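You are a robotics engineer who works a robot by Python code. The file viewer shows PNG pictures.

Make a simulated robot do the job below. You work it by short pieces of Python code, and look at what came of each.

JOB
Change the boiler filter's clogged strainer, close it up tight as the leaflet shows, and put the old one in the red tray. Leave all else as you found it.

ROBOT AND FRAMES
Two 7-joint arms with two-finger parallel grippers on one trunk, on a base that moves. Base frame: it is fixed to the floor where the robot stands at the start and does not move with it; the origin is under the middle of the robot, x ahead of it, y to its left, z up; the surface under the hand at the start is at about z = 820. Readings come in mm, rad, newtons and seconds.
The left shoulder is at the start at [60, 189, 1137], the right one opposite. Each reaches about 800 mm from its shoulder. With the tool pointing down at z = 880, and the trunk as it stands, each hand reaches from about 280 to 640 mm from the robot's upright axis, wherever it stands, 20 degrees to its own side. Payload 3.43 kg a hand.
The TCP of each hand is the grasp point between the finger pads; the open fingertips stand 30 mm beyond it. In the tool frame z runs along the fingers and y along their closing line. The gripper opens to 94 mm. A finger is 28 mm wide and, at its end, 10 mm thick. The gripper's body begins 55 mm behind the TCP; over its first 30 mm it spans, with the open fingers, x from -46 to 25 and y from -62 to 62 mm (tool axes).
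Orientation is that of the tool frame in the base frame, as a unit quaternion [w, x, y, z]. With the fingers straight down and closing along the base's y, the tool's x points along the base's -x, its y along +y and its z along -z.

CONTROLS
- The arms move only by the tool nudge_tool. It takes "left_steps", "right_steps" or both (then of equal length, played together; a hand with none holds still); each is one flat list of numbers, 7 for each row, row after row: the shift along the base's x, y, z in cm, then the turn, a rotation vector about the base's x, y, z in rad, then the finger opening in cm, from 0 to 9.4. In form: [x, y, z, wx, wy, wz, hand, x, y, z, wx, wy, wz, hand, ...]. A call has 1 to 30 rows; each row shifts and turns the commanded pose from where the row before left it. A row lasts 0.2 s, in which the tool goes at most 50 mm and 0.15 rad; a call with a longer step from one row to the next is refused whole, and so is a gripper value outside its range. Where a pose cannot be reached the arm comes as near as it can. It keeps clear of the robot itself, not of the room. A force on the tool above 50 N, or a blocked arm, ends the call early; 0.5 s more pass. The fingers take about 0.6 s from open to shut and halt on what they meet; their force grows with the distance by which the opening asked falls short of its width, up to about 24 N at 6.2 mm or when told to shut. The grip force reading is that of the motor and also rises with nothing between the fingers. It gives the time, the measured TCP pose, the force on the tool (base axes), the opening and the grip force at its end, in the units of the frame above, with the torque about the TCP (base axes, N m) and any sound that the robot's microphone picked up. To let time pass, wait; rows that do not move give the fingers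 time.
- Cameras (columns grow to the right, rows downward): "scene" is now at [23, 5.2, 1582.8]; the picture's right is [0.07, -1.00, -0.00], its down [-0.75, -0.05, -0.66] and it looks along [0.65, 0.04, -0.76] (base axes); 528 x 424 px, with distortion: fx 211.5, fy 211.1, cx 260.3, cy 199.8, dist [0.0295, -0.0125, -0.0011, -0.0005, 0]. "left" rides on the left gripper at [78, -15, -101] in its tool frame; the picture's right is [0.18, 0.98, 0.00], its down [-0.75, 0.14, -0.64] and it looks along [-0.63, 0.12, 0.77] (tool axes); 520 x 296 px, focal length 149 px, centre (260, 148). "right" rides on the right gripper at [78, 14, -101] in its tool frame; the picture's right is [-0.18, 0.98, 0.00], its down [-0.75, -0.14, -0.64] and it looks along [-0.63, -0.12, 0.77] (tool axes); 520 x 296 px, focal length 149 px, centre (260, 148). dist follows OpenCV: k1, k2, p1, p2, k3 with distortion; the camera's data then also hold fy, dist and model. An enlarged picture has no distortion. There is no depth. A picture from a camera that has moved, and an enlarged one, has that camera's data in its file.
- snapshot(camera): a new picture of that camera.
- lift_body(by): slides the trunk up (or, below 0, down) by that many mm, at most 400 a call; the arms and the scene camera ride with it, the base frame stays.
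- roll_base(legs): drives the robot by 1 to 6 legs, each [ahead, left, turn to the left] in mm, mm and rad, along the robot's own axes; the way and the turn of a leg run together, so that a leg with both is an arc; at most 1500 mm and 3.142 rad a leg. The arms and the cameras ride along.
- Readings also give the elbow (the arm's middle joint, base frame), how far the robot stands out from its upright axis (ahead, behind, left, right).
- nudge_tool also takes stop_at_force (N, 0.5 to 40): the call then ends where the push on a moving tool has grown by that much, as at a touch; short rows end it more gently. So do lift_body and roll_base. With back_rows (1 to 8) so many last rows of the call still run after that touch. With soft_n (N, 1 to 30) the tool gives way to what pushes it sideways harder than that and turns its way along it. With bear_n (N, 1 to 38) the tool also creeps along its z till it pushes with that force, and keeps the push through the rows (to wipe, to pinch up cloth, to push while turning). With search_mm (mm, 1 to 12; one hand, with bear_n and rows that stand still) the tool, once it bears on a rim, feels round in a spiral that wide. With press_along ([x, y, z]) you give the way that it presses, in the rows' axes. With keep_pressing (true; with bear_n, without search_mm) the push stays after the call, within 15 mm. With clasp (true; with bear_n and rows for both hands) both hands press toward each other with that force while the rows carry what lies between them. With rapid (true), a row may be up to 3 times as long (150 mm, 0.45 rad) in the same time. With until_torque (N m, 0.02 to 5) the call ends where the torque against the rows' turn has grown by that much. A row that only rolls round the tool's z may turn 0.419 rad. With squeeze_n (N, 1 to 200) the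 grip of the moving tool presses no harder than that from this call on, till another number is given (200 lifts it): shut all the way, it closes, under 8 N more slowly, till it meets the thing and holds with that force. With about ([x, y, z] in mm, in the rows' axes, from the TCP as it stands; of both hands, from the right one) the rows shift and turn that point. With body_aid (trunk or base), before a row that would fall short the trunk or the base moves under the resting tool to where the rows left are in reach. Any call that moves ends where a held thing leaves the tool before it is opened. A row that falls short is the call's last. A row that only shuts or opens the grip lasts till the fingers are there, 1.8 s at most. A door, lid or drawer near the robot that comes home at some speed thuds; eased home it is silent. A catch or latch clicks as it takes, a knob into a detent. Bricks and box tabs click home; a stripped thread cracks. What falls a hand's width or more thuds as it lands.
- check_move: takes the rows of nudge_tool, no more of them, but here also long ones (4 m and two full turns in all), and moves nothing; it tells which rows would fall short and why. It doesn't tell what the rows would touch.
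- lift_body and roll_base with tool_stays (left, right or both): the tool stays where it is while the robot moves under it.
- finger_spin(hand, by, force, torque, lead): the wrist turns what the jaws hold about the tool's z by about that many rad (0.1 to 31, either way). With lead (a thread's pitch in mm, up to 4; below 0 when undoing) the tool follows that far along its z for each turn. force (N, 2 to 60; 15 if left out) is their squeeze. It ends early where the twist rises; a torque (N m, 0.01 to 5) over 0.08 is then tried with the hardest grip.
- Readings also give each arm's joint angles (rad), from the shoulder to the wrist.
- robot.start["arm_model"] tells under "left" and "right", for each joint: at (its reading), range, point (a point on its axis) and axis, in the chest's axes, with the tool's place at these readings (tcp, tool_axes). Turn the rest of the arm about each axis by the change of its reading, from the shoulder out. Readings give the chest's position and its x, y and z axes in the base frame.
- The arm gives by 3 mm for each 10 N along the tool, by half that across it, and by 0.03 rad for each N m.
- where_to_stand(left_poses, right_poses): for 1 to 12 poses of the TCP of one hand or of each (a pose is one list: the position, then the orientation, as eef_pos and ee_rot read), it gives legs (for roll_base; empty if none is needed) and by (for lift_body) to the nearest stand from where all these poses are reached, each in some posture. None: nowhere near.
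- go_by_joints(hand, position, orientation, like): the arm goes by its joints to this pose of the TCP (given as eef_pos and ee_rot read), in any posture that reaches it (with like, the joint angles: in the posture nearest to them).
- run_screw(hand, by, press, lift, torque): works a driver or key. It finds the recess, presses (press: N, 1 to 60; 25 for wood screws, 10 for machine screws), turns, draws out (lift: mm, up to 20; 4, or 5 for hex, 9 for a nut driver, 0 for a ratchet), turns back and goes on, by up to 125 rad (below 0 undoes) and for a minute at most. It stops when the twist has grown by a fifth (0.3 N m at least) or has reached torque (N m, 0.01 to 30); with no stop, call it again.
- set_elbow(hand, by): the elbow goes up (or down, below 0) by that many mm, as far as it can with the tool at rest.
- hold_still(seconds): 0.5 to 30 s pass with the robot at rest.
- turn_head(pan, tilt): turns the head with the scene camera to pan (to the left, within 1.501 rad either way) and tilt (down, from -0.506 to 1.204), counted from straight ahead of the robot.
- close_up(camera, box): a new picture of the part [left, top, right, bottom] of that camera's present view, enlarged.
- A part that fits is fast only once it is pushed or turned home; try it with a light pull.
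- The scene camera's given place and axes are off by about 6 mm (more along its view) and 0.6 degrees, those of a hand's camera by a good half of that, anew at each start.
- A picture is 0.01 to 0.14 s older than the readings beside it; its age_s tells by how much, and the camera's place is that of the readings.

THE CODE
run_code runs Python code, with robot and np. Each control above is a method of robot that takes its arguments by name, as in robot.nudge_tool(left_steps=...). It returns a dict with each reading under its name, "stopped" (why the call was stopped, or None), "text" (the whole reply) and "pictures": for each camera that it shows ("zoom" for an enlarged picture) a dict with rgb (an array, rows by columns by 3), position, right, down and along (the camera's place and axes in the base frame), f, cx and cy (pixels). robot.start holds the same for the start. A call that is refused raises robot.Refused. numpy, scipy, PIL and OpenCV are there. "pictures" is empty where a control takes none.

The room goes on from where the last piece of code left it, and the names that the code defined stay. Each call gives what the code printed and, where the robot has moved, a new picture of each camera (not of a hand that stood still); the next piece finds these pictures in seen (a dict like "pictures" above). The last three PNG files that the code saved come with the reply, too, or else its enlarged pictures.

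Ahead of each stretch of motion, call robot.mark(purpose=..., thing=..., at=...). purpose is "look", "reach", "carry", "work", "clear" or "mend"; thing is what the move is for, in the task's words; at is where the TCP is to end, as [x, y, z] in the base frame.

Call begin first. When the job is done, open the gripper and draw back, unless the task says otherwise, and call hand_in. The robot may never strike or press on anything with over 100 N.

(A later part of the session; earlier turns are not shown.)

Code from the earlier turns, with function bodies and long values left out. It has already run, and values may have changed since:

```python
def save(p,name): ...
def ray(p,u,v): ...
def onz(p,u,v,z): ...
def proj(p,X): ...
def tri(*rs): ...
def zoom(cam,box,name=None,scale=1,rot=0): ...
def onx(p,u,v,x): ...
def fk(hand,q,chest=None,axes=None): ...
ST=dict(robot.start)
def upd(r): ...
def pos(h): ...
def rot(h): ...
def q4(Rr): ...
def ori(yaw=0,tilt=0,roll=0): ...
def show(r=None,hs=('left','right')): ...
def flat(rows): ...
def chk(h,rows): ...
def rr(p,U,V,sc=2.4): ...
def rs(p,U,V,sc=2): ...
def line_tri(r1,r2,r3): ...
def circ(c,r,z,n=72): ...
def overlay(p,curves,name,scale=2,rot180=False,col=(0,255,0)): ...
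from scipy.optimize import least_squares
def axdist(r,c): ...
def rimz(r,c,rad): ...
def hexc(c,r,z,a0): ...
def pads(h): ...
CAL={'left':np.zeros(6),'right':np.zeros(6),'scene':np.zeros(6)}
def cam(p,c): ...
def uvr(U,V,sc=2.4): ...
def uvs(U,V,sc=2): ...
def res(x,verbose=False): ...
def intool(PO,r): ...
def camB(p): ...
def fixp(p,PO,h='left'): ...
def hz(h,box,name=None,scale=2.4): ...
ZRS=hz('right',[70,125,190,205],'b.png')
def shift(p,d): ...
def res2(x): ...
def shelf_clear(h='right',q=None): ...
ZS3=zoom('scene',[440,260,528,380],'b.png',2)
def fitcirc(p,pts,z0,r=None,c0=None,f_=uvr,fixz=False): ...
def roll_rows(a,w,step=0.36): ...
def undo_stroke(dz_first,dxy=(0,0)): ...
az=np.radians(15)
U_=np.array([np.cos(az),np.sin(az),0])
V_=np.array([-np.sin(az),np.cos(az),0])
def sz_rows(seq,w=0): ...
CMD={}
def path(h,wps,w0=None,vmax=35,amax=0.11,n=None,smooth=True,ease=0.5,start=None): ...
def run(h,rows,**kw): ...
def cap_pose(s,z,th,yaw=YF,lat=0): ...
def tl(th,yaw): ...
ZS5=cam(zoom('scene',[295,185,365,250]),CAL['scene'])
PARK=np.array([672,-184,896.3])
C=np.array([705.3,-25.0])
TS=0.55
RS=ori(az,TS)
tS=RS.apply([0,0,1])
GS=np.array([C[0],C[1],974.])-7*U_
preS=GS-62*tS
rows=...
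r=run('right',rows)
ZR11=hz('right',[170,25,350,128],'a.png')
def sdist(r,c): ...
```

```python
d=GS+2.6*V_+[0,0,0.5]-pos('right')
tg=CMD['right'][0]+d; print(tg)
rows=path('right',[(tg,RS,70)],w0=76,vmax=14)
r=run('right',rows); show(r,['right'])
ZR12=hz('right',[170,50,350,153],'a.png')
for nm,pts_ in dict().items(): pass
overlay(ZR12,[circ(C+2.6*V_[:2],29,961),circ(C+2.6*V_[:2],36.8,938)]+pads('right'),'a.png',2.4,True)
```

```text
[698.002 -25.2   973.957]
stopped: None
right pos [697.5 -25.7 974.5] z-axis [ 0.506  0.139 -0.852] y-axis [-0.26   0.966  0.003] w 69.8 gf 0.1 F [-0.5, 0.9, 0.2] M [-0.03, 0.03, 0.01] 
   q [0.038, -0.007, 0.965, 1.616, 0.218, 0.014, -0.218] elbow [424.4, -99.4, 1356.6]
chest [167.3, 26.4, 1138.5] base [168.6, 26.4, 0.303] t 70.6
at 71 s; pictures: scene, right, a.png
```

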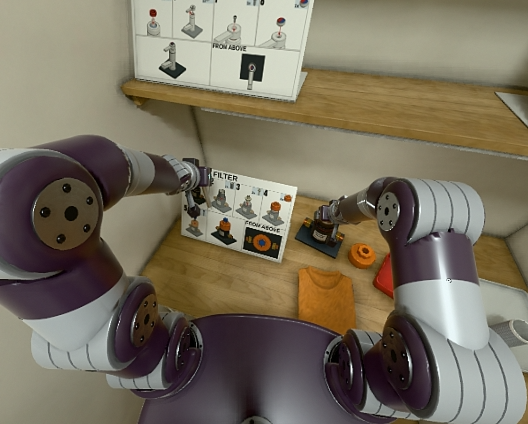

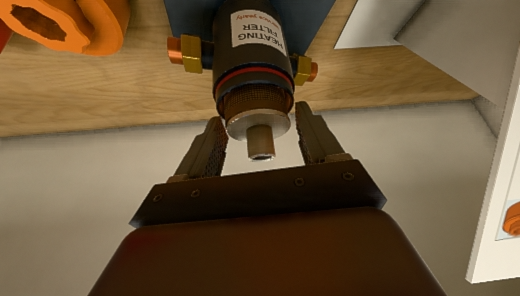

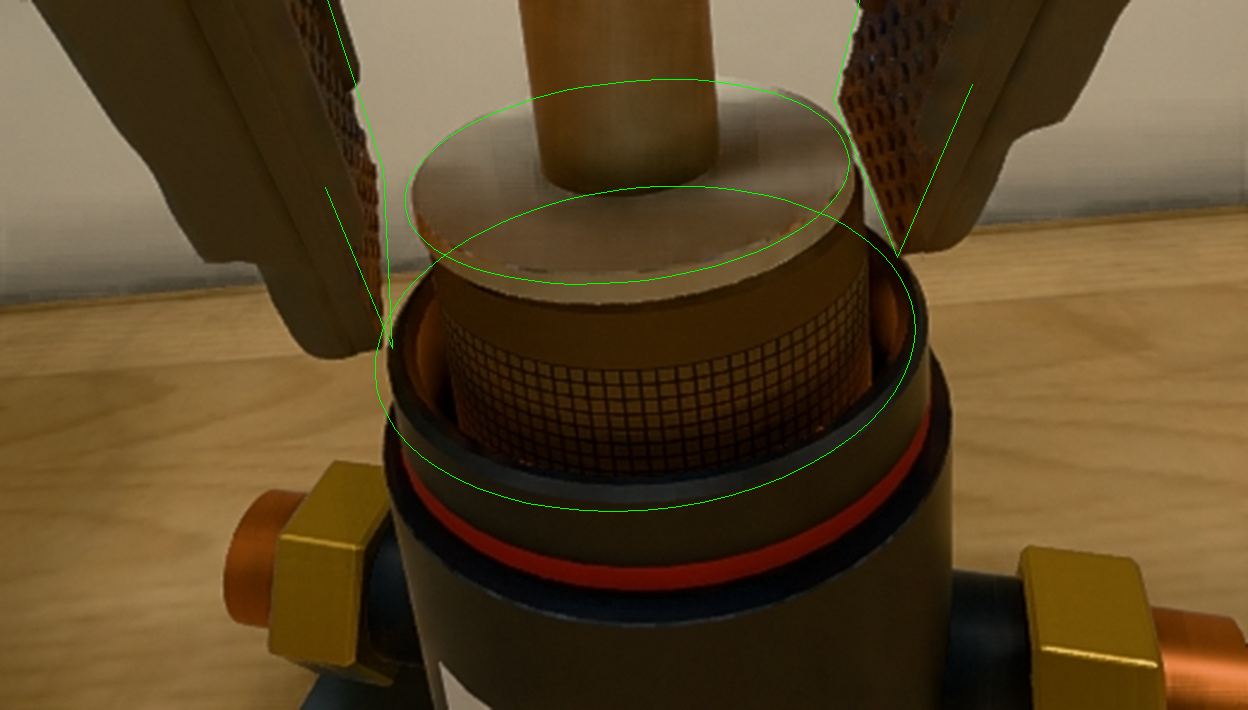

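```python
r=run('right',[list(-0.1*V_)+[0,0,0,6.5],[0,0,0,0,0,0,0]]); show(r,['right'])
STR_G=CMD['right']; ZSG=hz('right',[170,50,350,153],'a.png')
robot.mark(purpose='work',thing='clogged strainer',at=(STR_G[0]+[0,0,105]).tolist())
if 54<ST['right_width']<60:
    r=run('right',[[0,0,0.5,0,0,0,0]]*5,stop_at_force=10); show(r,['right'])
    ZR13=hz('right',[170,40,350,143],'b.png')
```

```text
stopped: None
right pos [697.8 -25.5 975.2] z-axis [ 0.509  0.139 -0.849] y-axis [-0.26   0.965  0.002] w 57.1 gf 23.9 F [-0.2, -0.1, 0.2] M [0.01, 0.06, 0.04] 
   q [0.04, -0.017, 0.986, 1.6, 0.22, 0.016, -0.222] elbow [421.7, -101.6, 1358.7]
chest [167.2, 26.4, 1138.5] base [168.5, 26.4, 0.303] t 71.5
stopped: None
right pos [698.2 -26.5 997.8] z-axis [ 0.509  0.139 -0.849] y-axis [-0.26   0.965  0.002] w 57.1 gf 23.9 F [-0.6, 0.6, -0.9] M [-0.01, 0.04, -0.01] 
   q [0.038, 0.01, 0.819, 1.717, 0.136, 0.038, -0.136] elbow [417.7, -101.4, 1377.0]
chest [167.5, 26.4, 1138.5] base [168.5, 26.4, 0.303] t 73.0
at 73 s; pictures: scene, right, a.png, b.png
```

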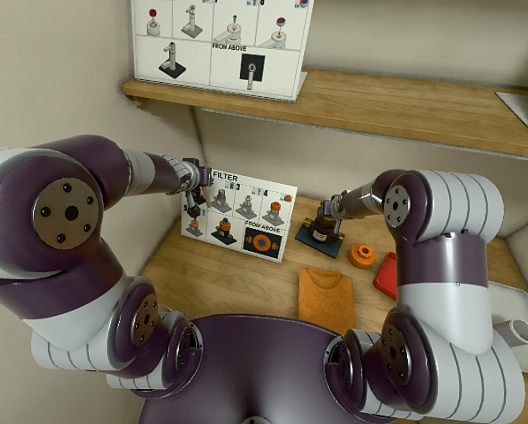

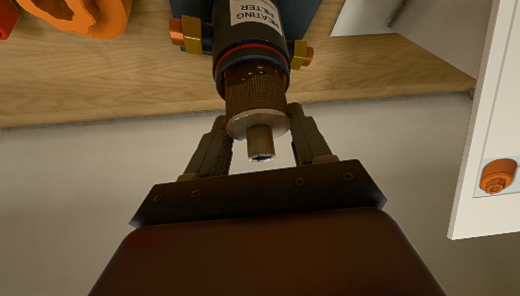

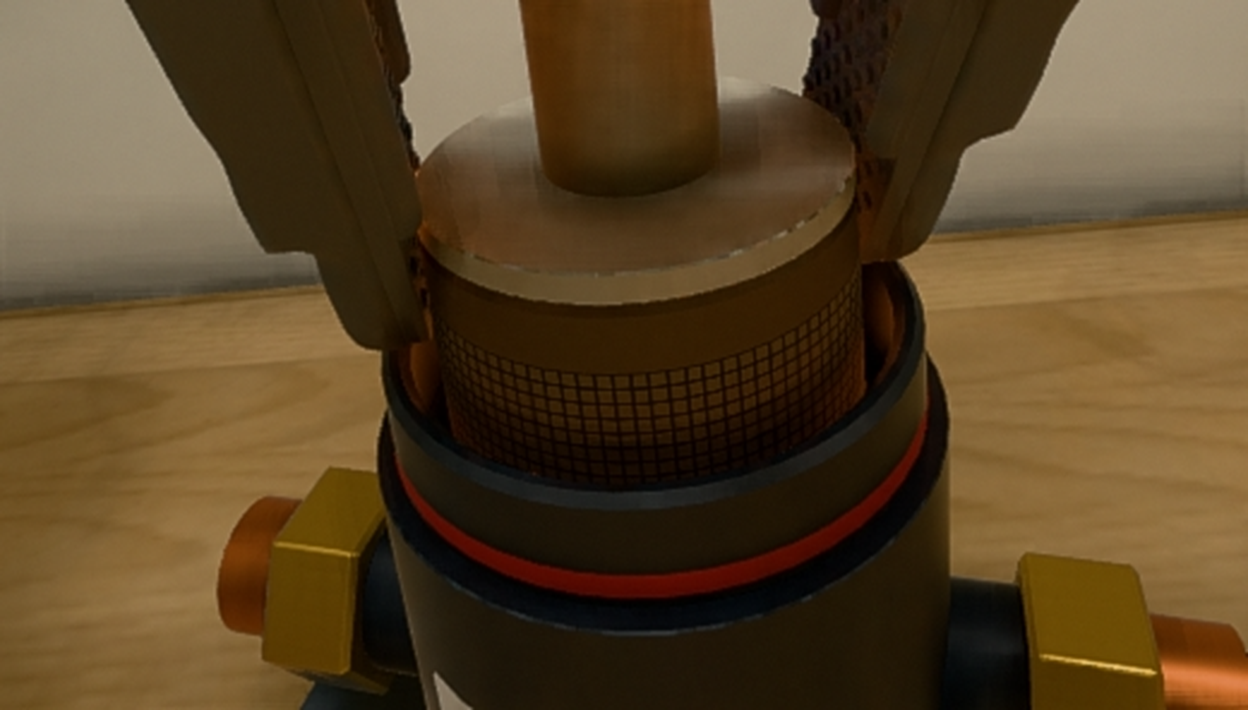

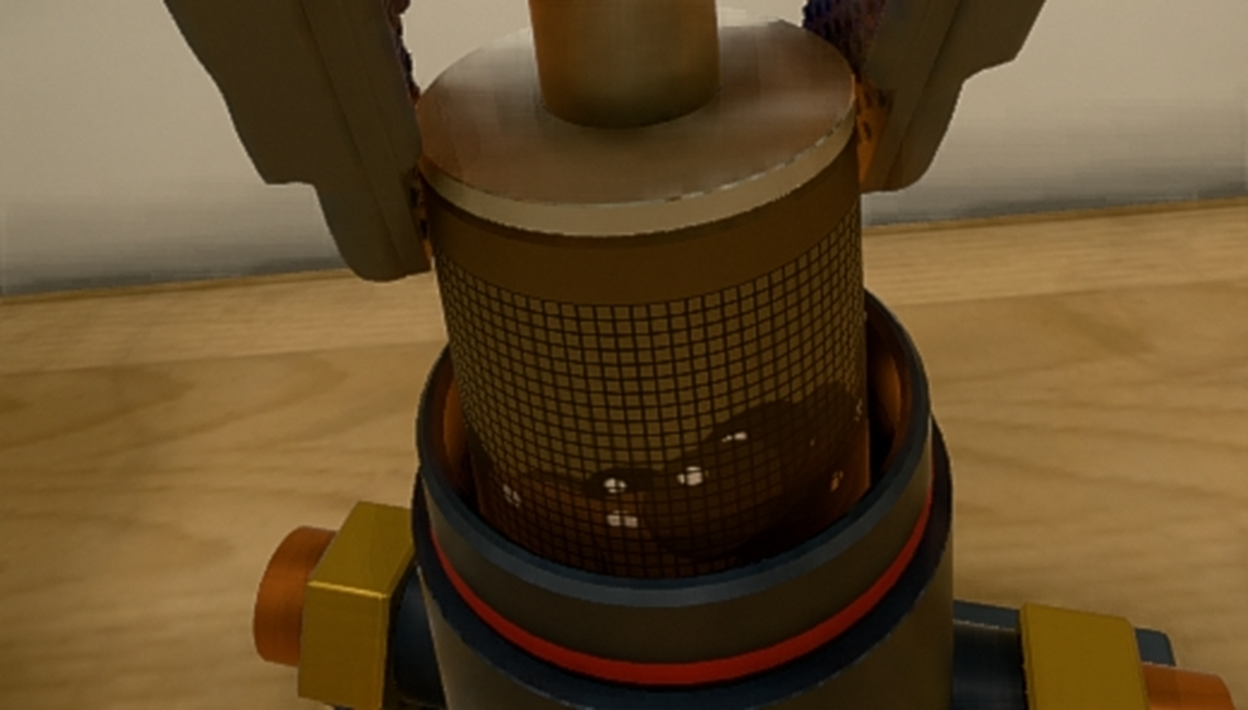

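```python
rows=[[0,0,z,0,0,0,0] for z in (0.7,1.2,1.4,1.4,1.4,1.2,0.7)]
r=run('right',rows); show(r,['right']); print(shelf_clear())
STR_OUT=CMD['right']
ZR14=hz('right',[150,0,370,125],'a.png')
ZS7=cam(zoom('scene',[295,175,365,245],'b.png',2),CAL['scene'])
```

```text
stopped: None
right pos [ 697.3  -25.4 1079.1] z-axis [ 0.51   0.139 -0.849] y-axis [-0.259  0.966  0.003] w 57.1 gf 24.0 F [0.5, 1.0, -1.3] M [0.03, 0.03, -0.02] 
   q [0.038, -0.019, 0.532, 1.833, 0.017, 0.239, -0.017] elbow [381.6, -110.4, 1420.9]
chest [168.1, 24.7, 1139.3] base [168.6, 26.4, 0.303] t 74.7
[(93.8, 0.99), (115.1, 1.0), (96.5, 0.87)]
at 75 s; pictures: scene, right, a.png, b.png
```

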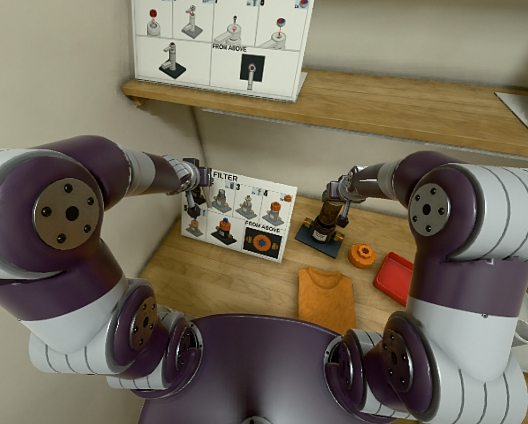

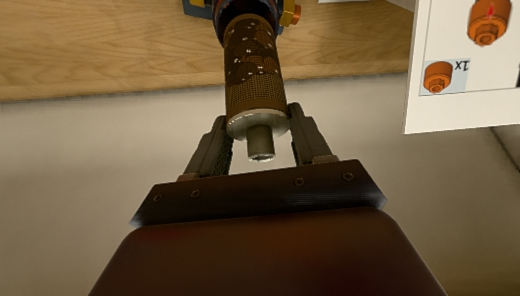

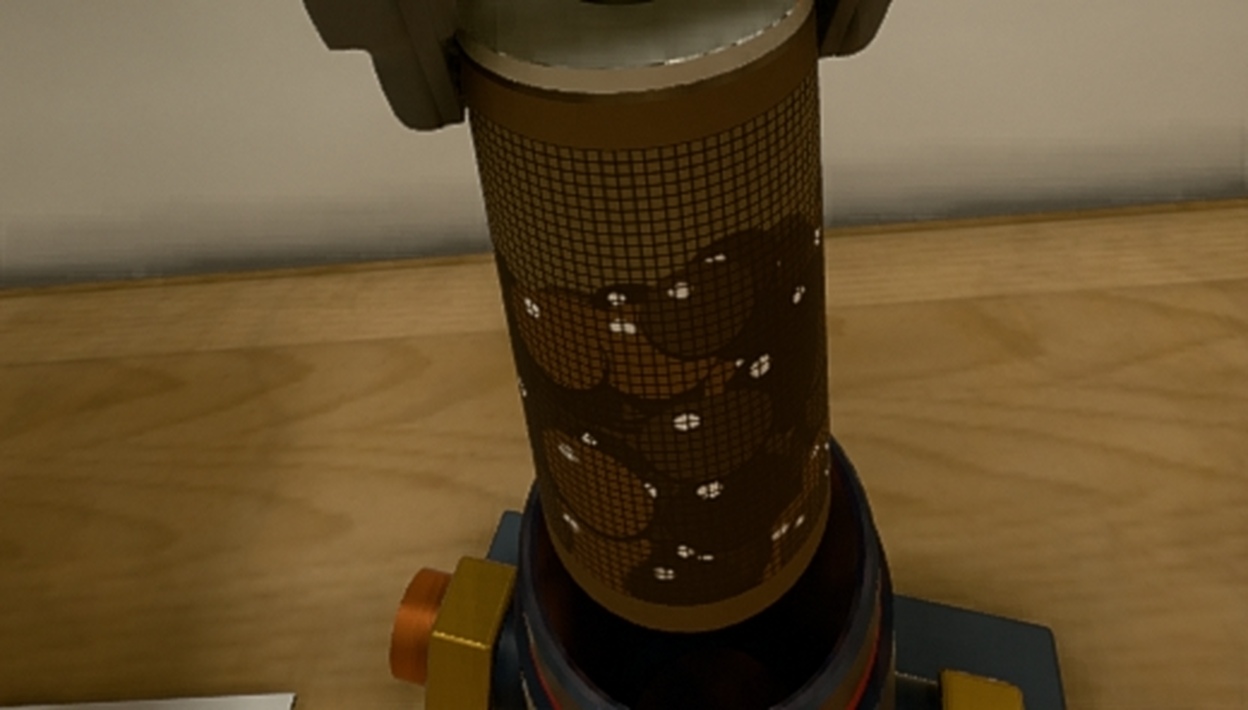

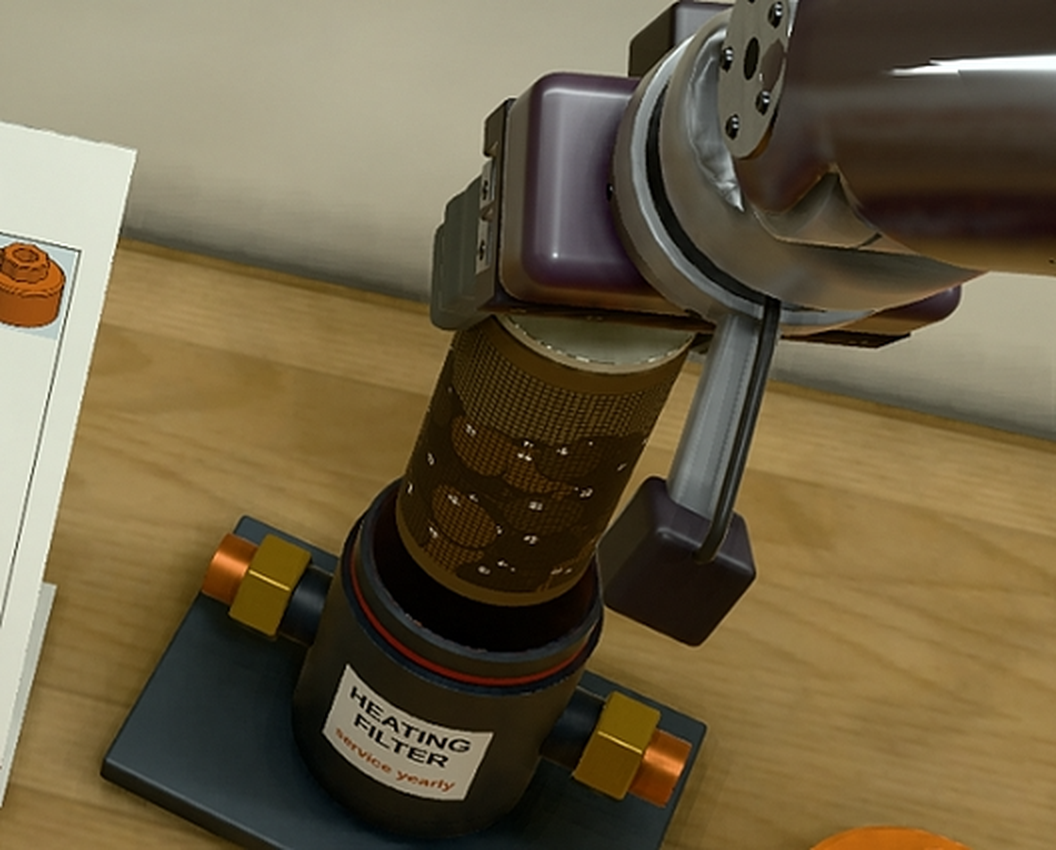

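```python
Cr=C+2*V_[:2]
print('bottom z',rimz(rr(ZR14,690,632),Cr,29),rimz(rs(ZS7,505,606),C,29),'top',rimz(rr(ZR14,620,94),Cr,29))
SH=np.array([281,-137.5])
def azi(p): return np.arctan2(p[1]-SH[1],p[0]-SH[0])
def tcp_for(c,z,off=7,tilt=TS,w=0):
    a=azi(c); return (np.array([c[0]-off*np.cos(a),c[1]-off*np.sin(a),z]),ori(a,tilt),w)
RED=np.array([640,-337.])
rows=path('right',[tcp_for([712,-110],1082),tcp_for([680,-270],1050),tcp_for(RED,1005),tcp_for(RED,962)],w0=0,vmax=28)
print(len(rows)); chk('right',rows)
```

```text
bottom z 956.0004832885354 954.0914156174233 top 1062.626911994655
18
every row is in reach
at 75 s; pictures: scene
```

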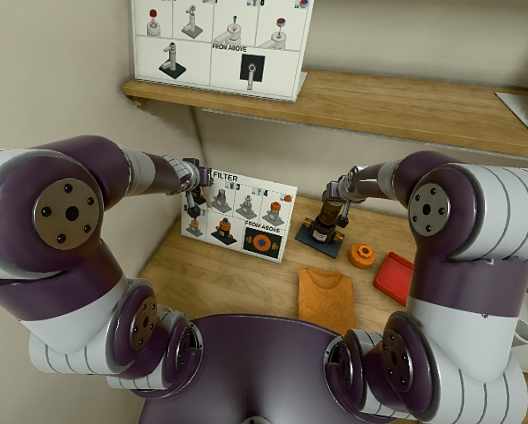

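```python
robot.mark(purpose='carry',thing='clogged strainer',at=tcp_for(RED,946)[0].tolist())
r=run('right',rows); show(r,['right'])
hz('right',[110,0,410,170],'a.png')
if not r['stopped']:
    r=run('right',[[0,0,-0.3,0,0,0,0]]*3+[[0,0,-0.15,0,0,0,0]]*10,stop_at_force=2.5); show(r,['right'])
    ZR15=hz('right',[110,0,410,170],'b.png')
```

```text
stopped: None
right pos [ 632.5 -334.4  961.7] z-axis [ 0.457 -0.254 -0.853] y-axis [0.486 0.874 0.001] w 57.1 gf 24.3 F [0.4, 0.0, -0.3] M [-0.01, 0.0, -0.02] 
   q [0.808, -0.185, 1.196, 1.576, 0.361, 0.005, -0.361] elbow [388.2, -199.2, 1348.7]
chest [168.9, 25.0, 1137.2] base [168.6, 26.4, 0.303] t 78.8
{'stopped in row 9 (right hand)': "the force on the tool changed by as much as was asked; the commanded pose now lies on the row's line, as far along as the tool got"}
stopped: stopped in row 9 (right hand): the force on the tool changed by as much as was asked; the commanded pose now lies on the row's line, as far along as the tool got
right pos [ 634.7 -333.4  948.7] z-axis [ 0.457 -0.254 -0.853] y-axis [0.486 0.874 0.001] w 57.1 gf 23.6 F [0.3, 0.0, 0.1] M [0.01, -0.04, 0.02] 
   q [0.805, -0.209, 1.302, 1.494, 0.361, 0.005, -0.36] elbow [387.8, -197.7, 1336.6]
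chest [168.9, 25.0, 1137.1] base [168.6, 26.4, 0.303] t 81.0
at 81 s; pictures: scene, right, a.png, b.png
```

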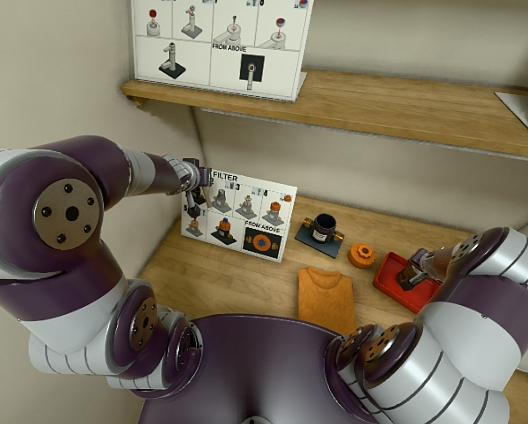

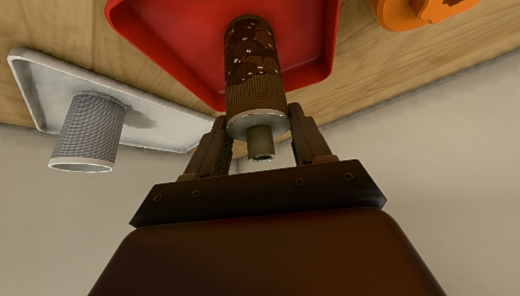

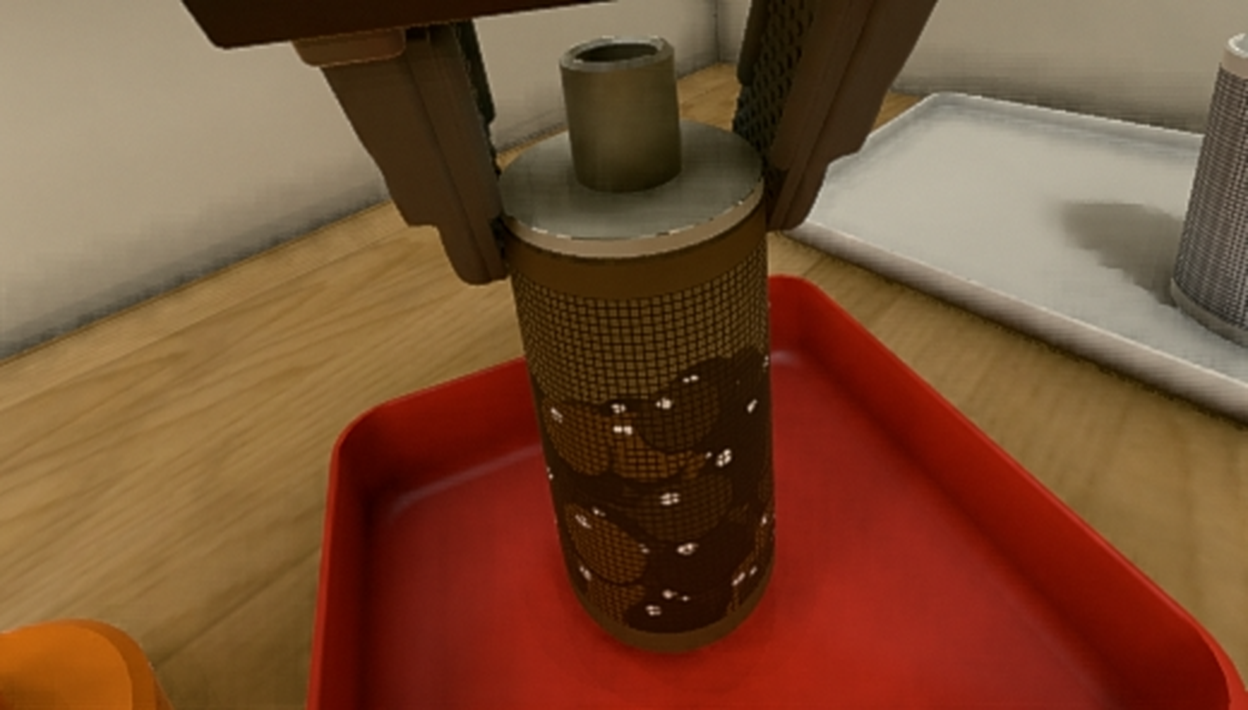

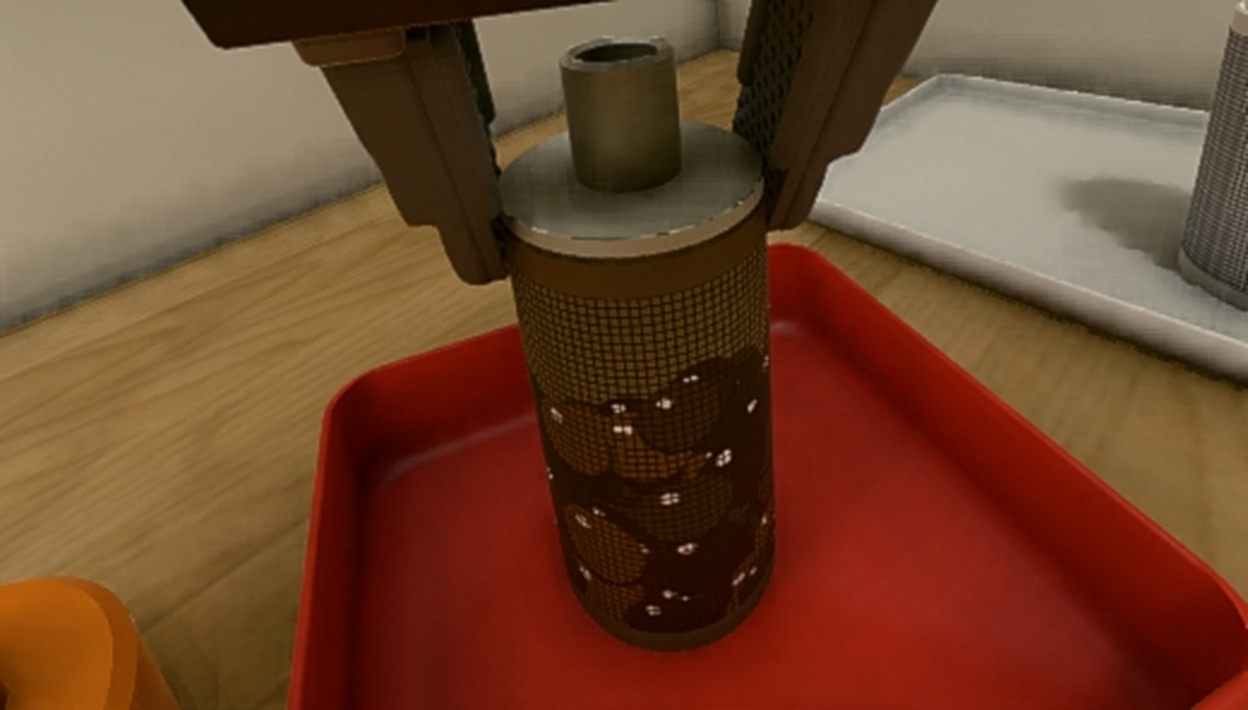

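```python
RED_G=tcp_for(RED,947.8); CMD['right']=RED_G[:2]
ZR16=hz('right',[10,80,180,177],'a.png')
zoom('scene',[298,200,352,250],'b.png',2)
for uv in [(716,48),(1246,110)]: print('wall',onz(ZR15,*uvr(*uv),820))
```

```text
wall [ 988.602 -719.922  820.   ]
wall [ 595.433 -789.053  820.   ]
at 81 s; pictures: a.png, b.png
```

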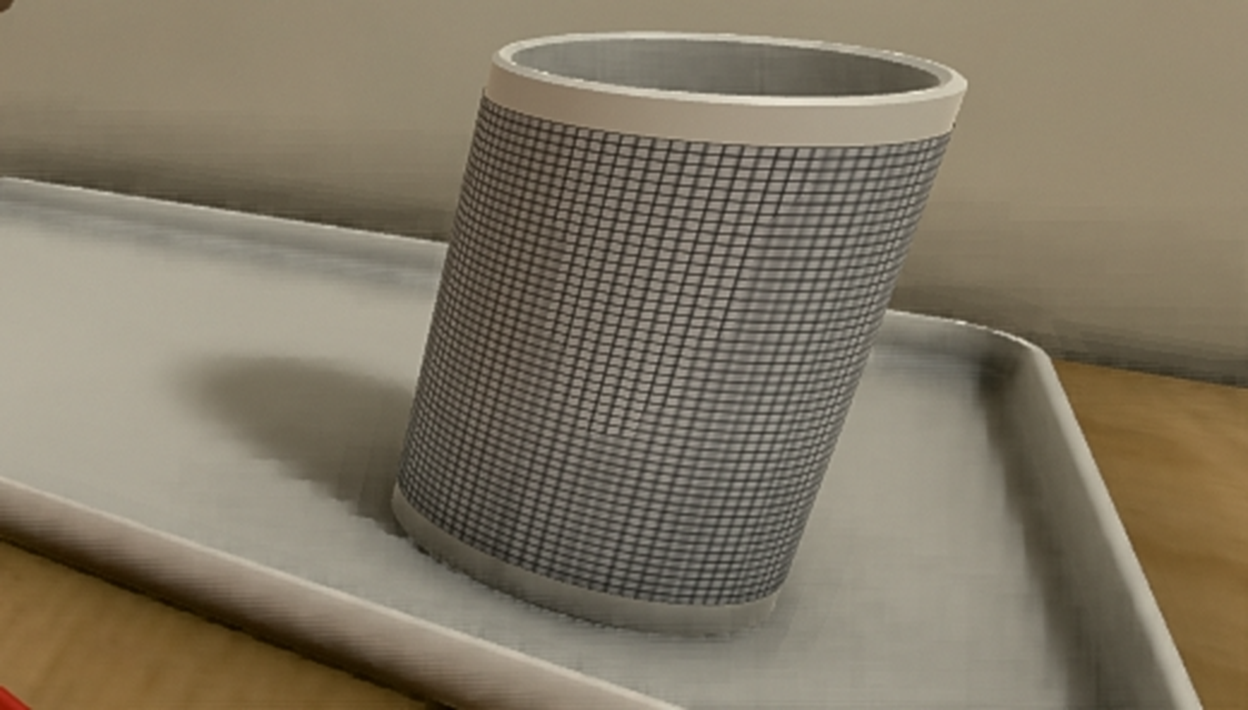

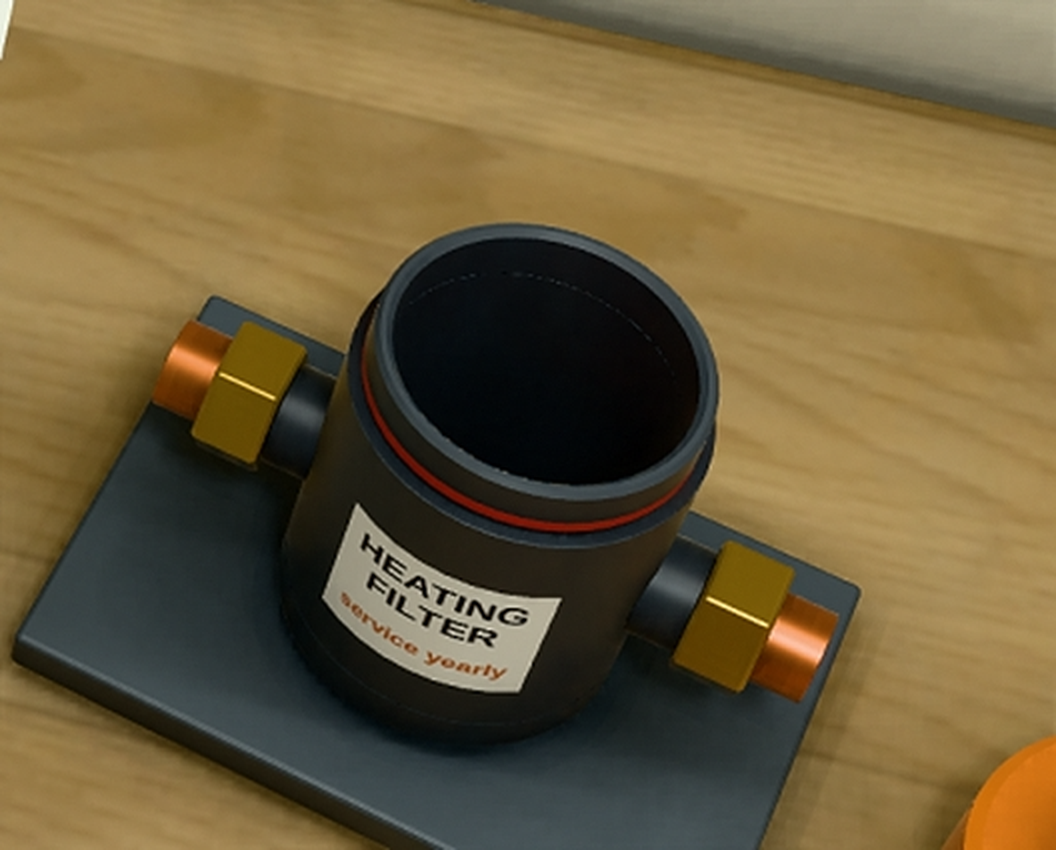

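```python
sil=[rr(ZR16,490,70),rr(ZR16,393,495),rr(ZR16,965,92),rr(ZR16,785,585),rr(ZRS,600,122),rr(ZRS,420,358),rr(ZRS,830,203),rr(ZRS,610,432)]
g=least_squares(lambda x:[axdist(r_,x)-29.1 for r_ in sil],[548,-574]); print(g.x,g.fun); NEW=g.x
print('top',rimz(rr(ZR16,760,103),NEW,29),rimz(rr(ZRS,720,195),NEW,29),'bottom',rimz(rr(ZR16,600,620),NEW,29),rimz(rr(ZRS,500,455),NEW,29))
GN=tcp_for(NEW,947.5); tN=GN[1].apply([0,0,1]); tR=RED_G[1].apply([0,0,1])
rows=path('right',[(RED_G[0]-62*tR,RED_G[1],80),tcp_for([572,-440],1012,off=22,w=80),(GN[0]-55*tN,GN[1],80)],w0=76,vmax=28)
r=chk('right',rows); print(len(rows),GN[0])
if 'every row' in r['text']:
    robot.mark(purpose='clear',thing='clogged strainer',at=(RED_G[0]-62*tR).tolist())
    r=run('right',[[0,0,0,0,0,0,7.6]])
    robot.mark(purpose='reach',thing='new strainer',at=GN[0].tolist())
    r=run('right',rows); show(r,['right'])
    ZR17=hz('right',[160,10,360,124],'a.png')
```

```text
[ 553.471 -581.649] [0.571 0.823 0.219 0.538 0.343 0.439 0.53  0.906]
top 929.5403828511976 924.964939570131 bottom 821.3993387209935 817.0350899633324
every row is in reach
15 [ 549.811 -575.682  947.5  ]
{'right_mean force': [0.4, -0.16, 0.21]}
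stopped: None
right pos [ 535.  -553.5  994.9] z-axis [ 0.279 -0.444 -0.852] y-axis [0.849 0.528 0.003] w 80.0 gf 0.0 F [0.4, -0.8, 0.4] M [-0.02, -0.01, 0.01] 
   q [1.321, 0.358, 0.449, 1.724, 0.12, 0.058, -0.122] elbow [381.4, -300.3, 1372.5]
chest [167.7, 24.5, 1138.5] base [168.5, 26.4, 0.303] t 85.4
at 85 s; pictures: scene, right, a.png
```

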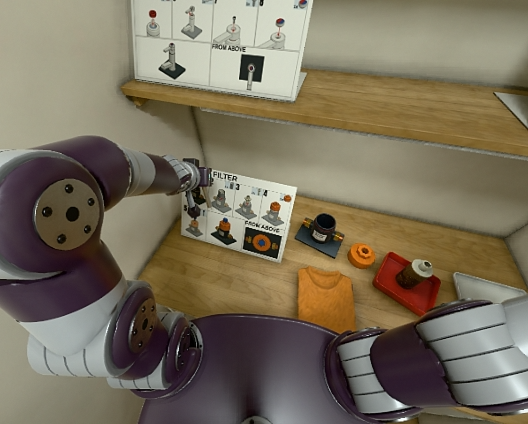

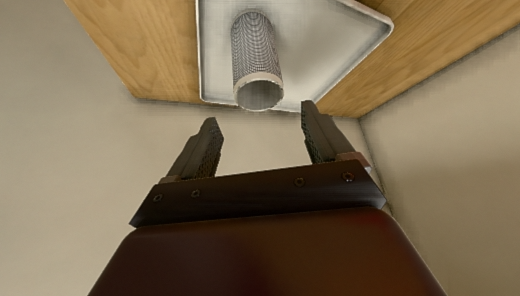

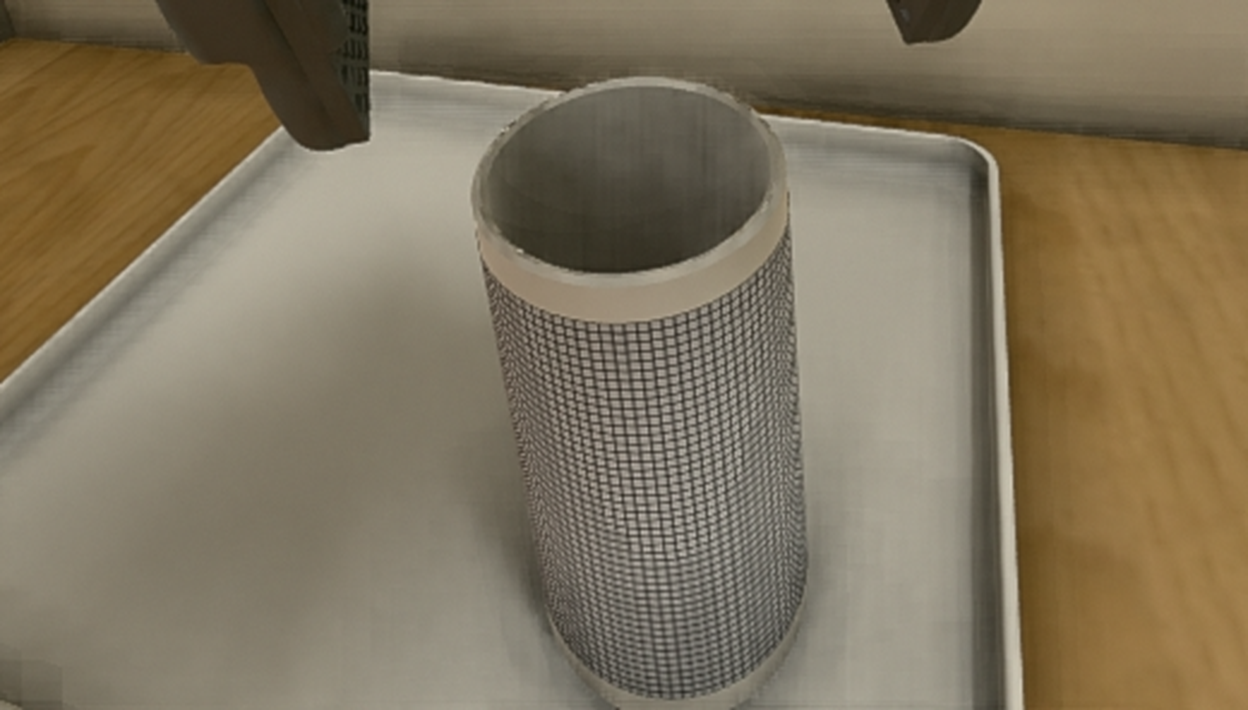

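```python
rimp=[(472,200),(500,132),(560,94),(645,76),(730,94),(775,135),(789,175),(765,228),(700,270),(615,285),(530,270),(485,235)]
print(fitcirc(ZR17,rimp,930,r=29.2),fitcirc(ZR17,rimp,930,fixz=True))
d=[sdist(rr(ZR17,*uv),NEW) for uv in [(476,240),(789,190),(540,580),(808,570)]]; print(d)
sil=[rr(ZR16,490,70),rr(ZR16,393,495),rr(ZR16,965,92),rr(ZR16,785,585)]+[rr(ZR17,*uv) for uv in [(476,240),(789,190),(540,580),(808,570)]]
g=least_squares(lambda x:[axdist(r_,x[:2])-x[2] for r_ in sil],[548,-574,29]); print(g.x,g.fun)
print('top',rimz(rr(ZR17,615,285),g.x[:2],29.2), CMD['right'][0],pos('right'))
```

```text
(array([ 552.056, -577.146,  930.64 ]), np.float64(0.7105712697986846)) (array([ 552.429, -577.897,   29.366]), np.float64(0.7113670955271871))
[np.float64(31.308061282556686), np.float64(-29.380737750607455), np.float64(31.366771158388573), np.float64(-29.056652633687914)]
[ 553.476 -579.131   29.613] [-0.275 -0.025 -0.428 -0.112  0.133  0.417  0.191  0.098]
top 928.6166897969467 [ 534.778 -551.178  994.389] [ 535.  -553.5  994.9]
at 85 s; pictures: none, as the robot has not moved
```

```python
NEW=np.array([552.6,-577.8]); GN2=tcp_for(NEW,947.2)
tg=CMD['right'][0]+GN2[0]-pos('right')
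r=run('right',path('right',[(tg,GN[1],70)],w0=80,vmax=14)); show(r,['right'])
ZR18=hz('right',[170,50,350,153],'a.png')
overlay(ZR18,[circ(NEW,29.2,930.2)]+pads('right'),'a.png',2.4,True)
```

```text
stopped: None
right pos [ 548.2 -568.6  947.6] z-axis [ 0.278 -0.443 -0.852] y-axis [0.849 0.528 0.002] w 70.2 gf 0.1 F [0.5, -0.1, -0.6] M [-0.01, 0.0, -0.02] 
   q [1.314, 0.478, 0.534, 1.569, 0.119, 0.009, -0.117] elbow [398.5, -331.3, 1334.5]
chest [167.9, 24.4, 1138.1] base [168.6, 26.4, 0.303] t 87.9
at 88 s; pictures: scene, right, a.png
```

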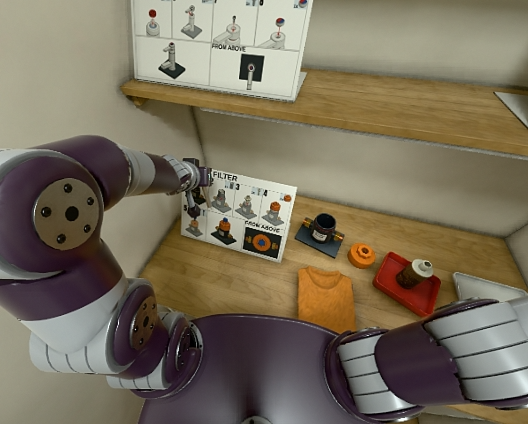

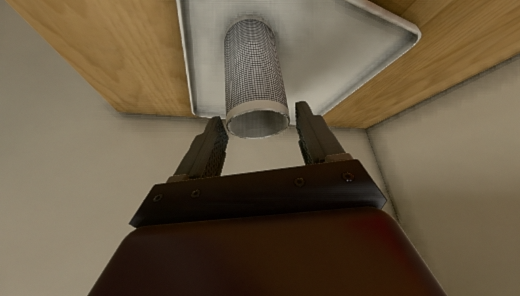

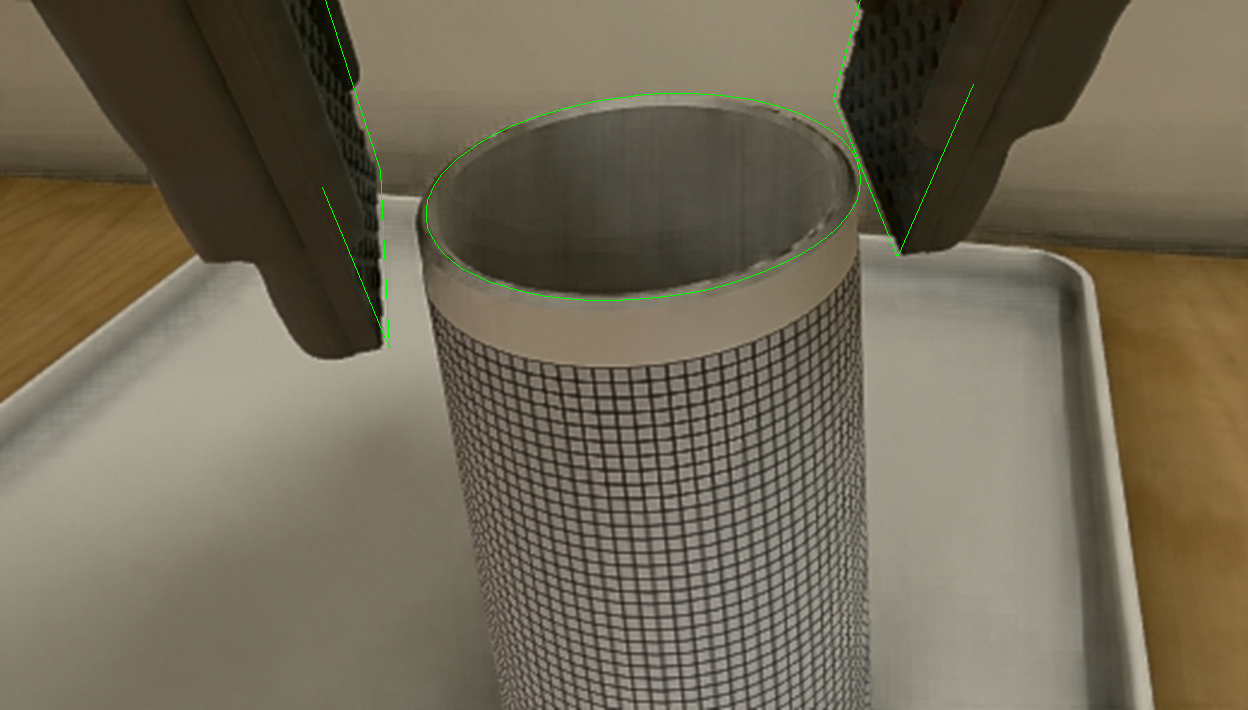

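```python
r=run('right',[[0,0,0,0,0,0,0]],squeeze_n=16); show(r,['right'])
p0,R0=CMD['right']
rows=path('right',[(p0+[0,0,45],R0,0),tcp_for([640,-450],1098),tcp_for([715,-230],1100),tcp_for([714,-80],1092),(STR_OUT[0]+[0,0,2],STR_OUT[1],0)],w0=0,vmax=36)
r=chk('right',rows); print(len(rows))
if 'every row' in r['text'] and 55<ST['right_width']<60:
    robot.mark(purpose='carry',thing='new strainer',at=STR_G[0].tolist())
    r=run('right',rows); show(r,['right']); print(shelf_clear())
    ZR19=hz('right',[150,0,370,125],'a.png')
    ZS8=cam(zoom('scene',[295,175,365,245],'b.png',2),CAL['scene'])
```

```text
{'right_mean force': [-0.14, 0.07, 0.34]}
stopped: None
right pos [ 548.2 -568.9  947.3] z-axis [ 0.277 -0.447 -0.85 ] y-axis [0.851 0.525 0.001] w 57.0 gf 13.9 F [0.2, 0.0, 1.8] M [0.03, -0.02, -0.04] 
   q [1.316, 0.48, 0.531, 1.573, 0.117, 0.005, -0.115] elbow [398.5, -331.3, 1334.5]
chest [167.9, 24.4, 1138.1] base [168.6, 26.4, 0.303] t 88.9
every row is in reach
25
stopped: None
right pos [ 697.4  -25.6 1081.6] z-axis [ 0.505  0.136 -0.853] y-axis [-0.258  0.966  0.001] w 57.0 gf 14.5 F [-0.7, -0.1, 0.0] M [0.01, 0.0, 0.01] 
   q [0.038, 0.03, 0.435, 1.887, 0.003, 0.239, -0.003] elbow [382.2, -111.8, 1422.2]
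chest [169.0, 26.7, 1138.1] base [168.6, 26.4, 0.303] t 95.0
[(90.7, 0.99), (112.1, 1.0), (93.3, 0.87)]
at 95 s; pictures: scene, right, a.png, b.png
```

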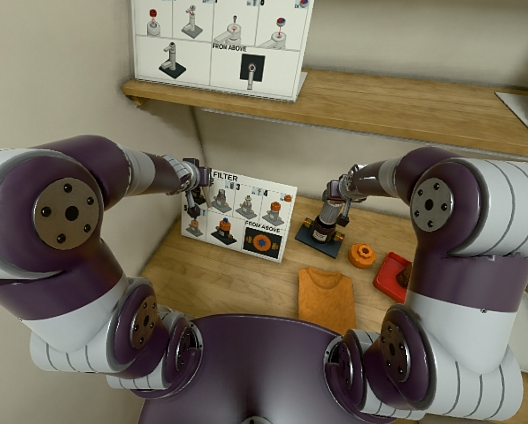

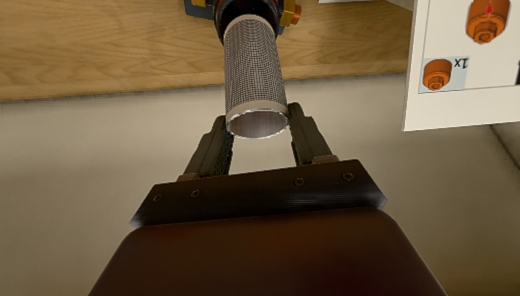

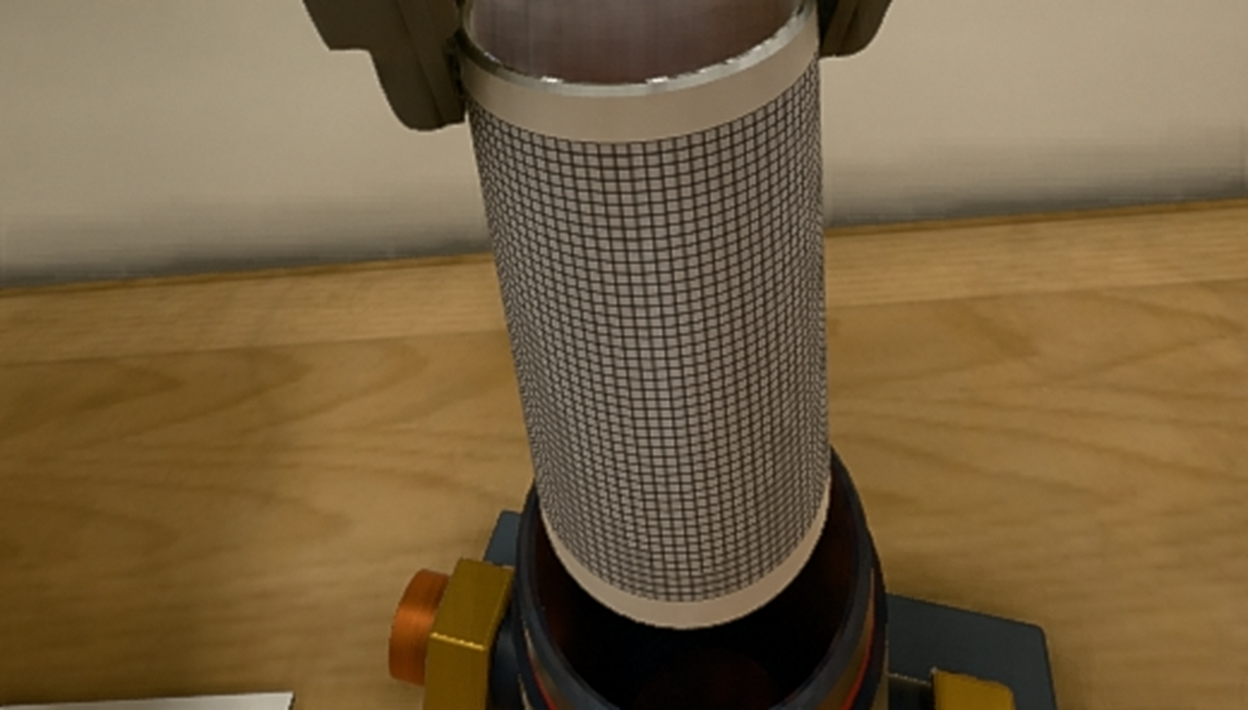

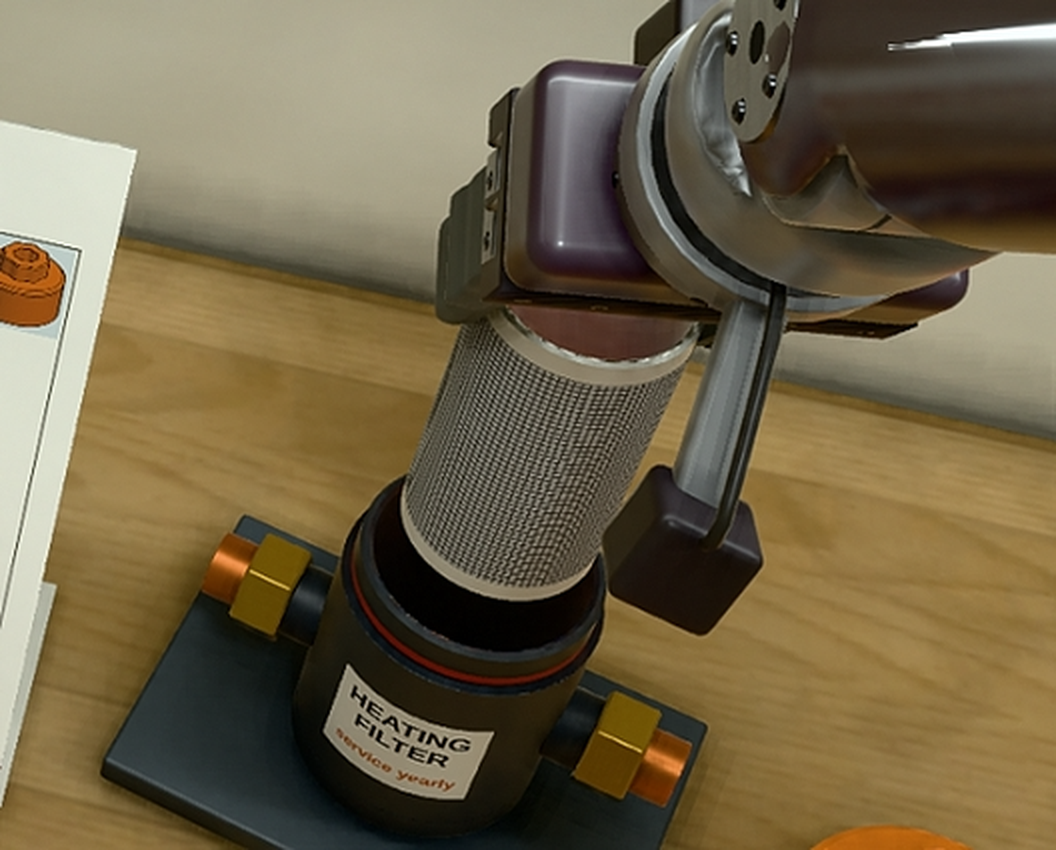

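```python
rows=[[0,0,-z,0,0,0,0] for z in (0.6,0.9,1.1,1.3,1.3,1.3,1.1,0.8)]
r=run('right',rows); show(r,['right'])
p0=CMD['right'][0].copy()
if not r['stopped'] and abs(ST['right_ft_force'][2])<3:
    r=run('right',[[0,0,-0.4,0,0,0,0]]*4+[[0,0,-0.15,0,0,0,0]]*7,stop_at_force=4); show(r,['right'])
print(p0,STR_G[0])
ZR20=hz('right',[170,50,350,153],'a.png')
```

```text
stopped: None
right pos [697.9 -25.  996.5] z-axis [ 0.51   0.136 -0.85 ] y-axis [-0.261  0.965 -0.002] w 57.0 gf 14.5 F [-0.1, 0.6, -1.0] M [-0.01, -0.02, 0.01] 
   q [0.037, 0.063, 0.738, 1.772, 0.045, 0.012, -0.047] elbow [423.3, -98.2, 1382.3]
chest [168.3, 25.2, 1135.7] base [168.5, 26.4, 0.303] t 97.0
{'stopped in row 11 (right hand)': "the force on the tool changed by as much as was asked; the commanded pose now lies on the row's line, as far along as the tool got"}
stopped: stopped in row 11 (right hand): the force on the tool changed by as much as was asked; the commanded pose now lies on the row's line, as far along as the tool got
right pos [698.8 -26.1 972.3] z-axis [ 0.507  0.14  -0.85 ] y-axis [-0.266  0.964  0.001] w 57.0 gf 13.6 F [-0.4, 0.2, -0.4] M [-0.04, -0.01, 0.05] 
   q [0.042, -0.056, 1.052, 1.552, 0.208, 0.038, -0.216] elbow [420.2, -98.3, 1350.5]
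chest [168.3, 25.3, 1135.6] base [168.6, 26.4, 0.303] t 100.0
[698.261 -26.165 996.957] [698.261 -26.165 973.957]
at 100 s; pictures: scene, right, a.png
```

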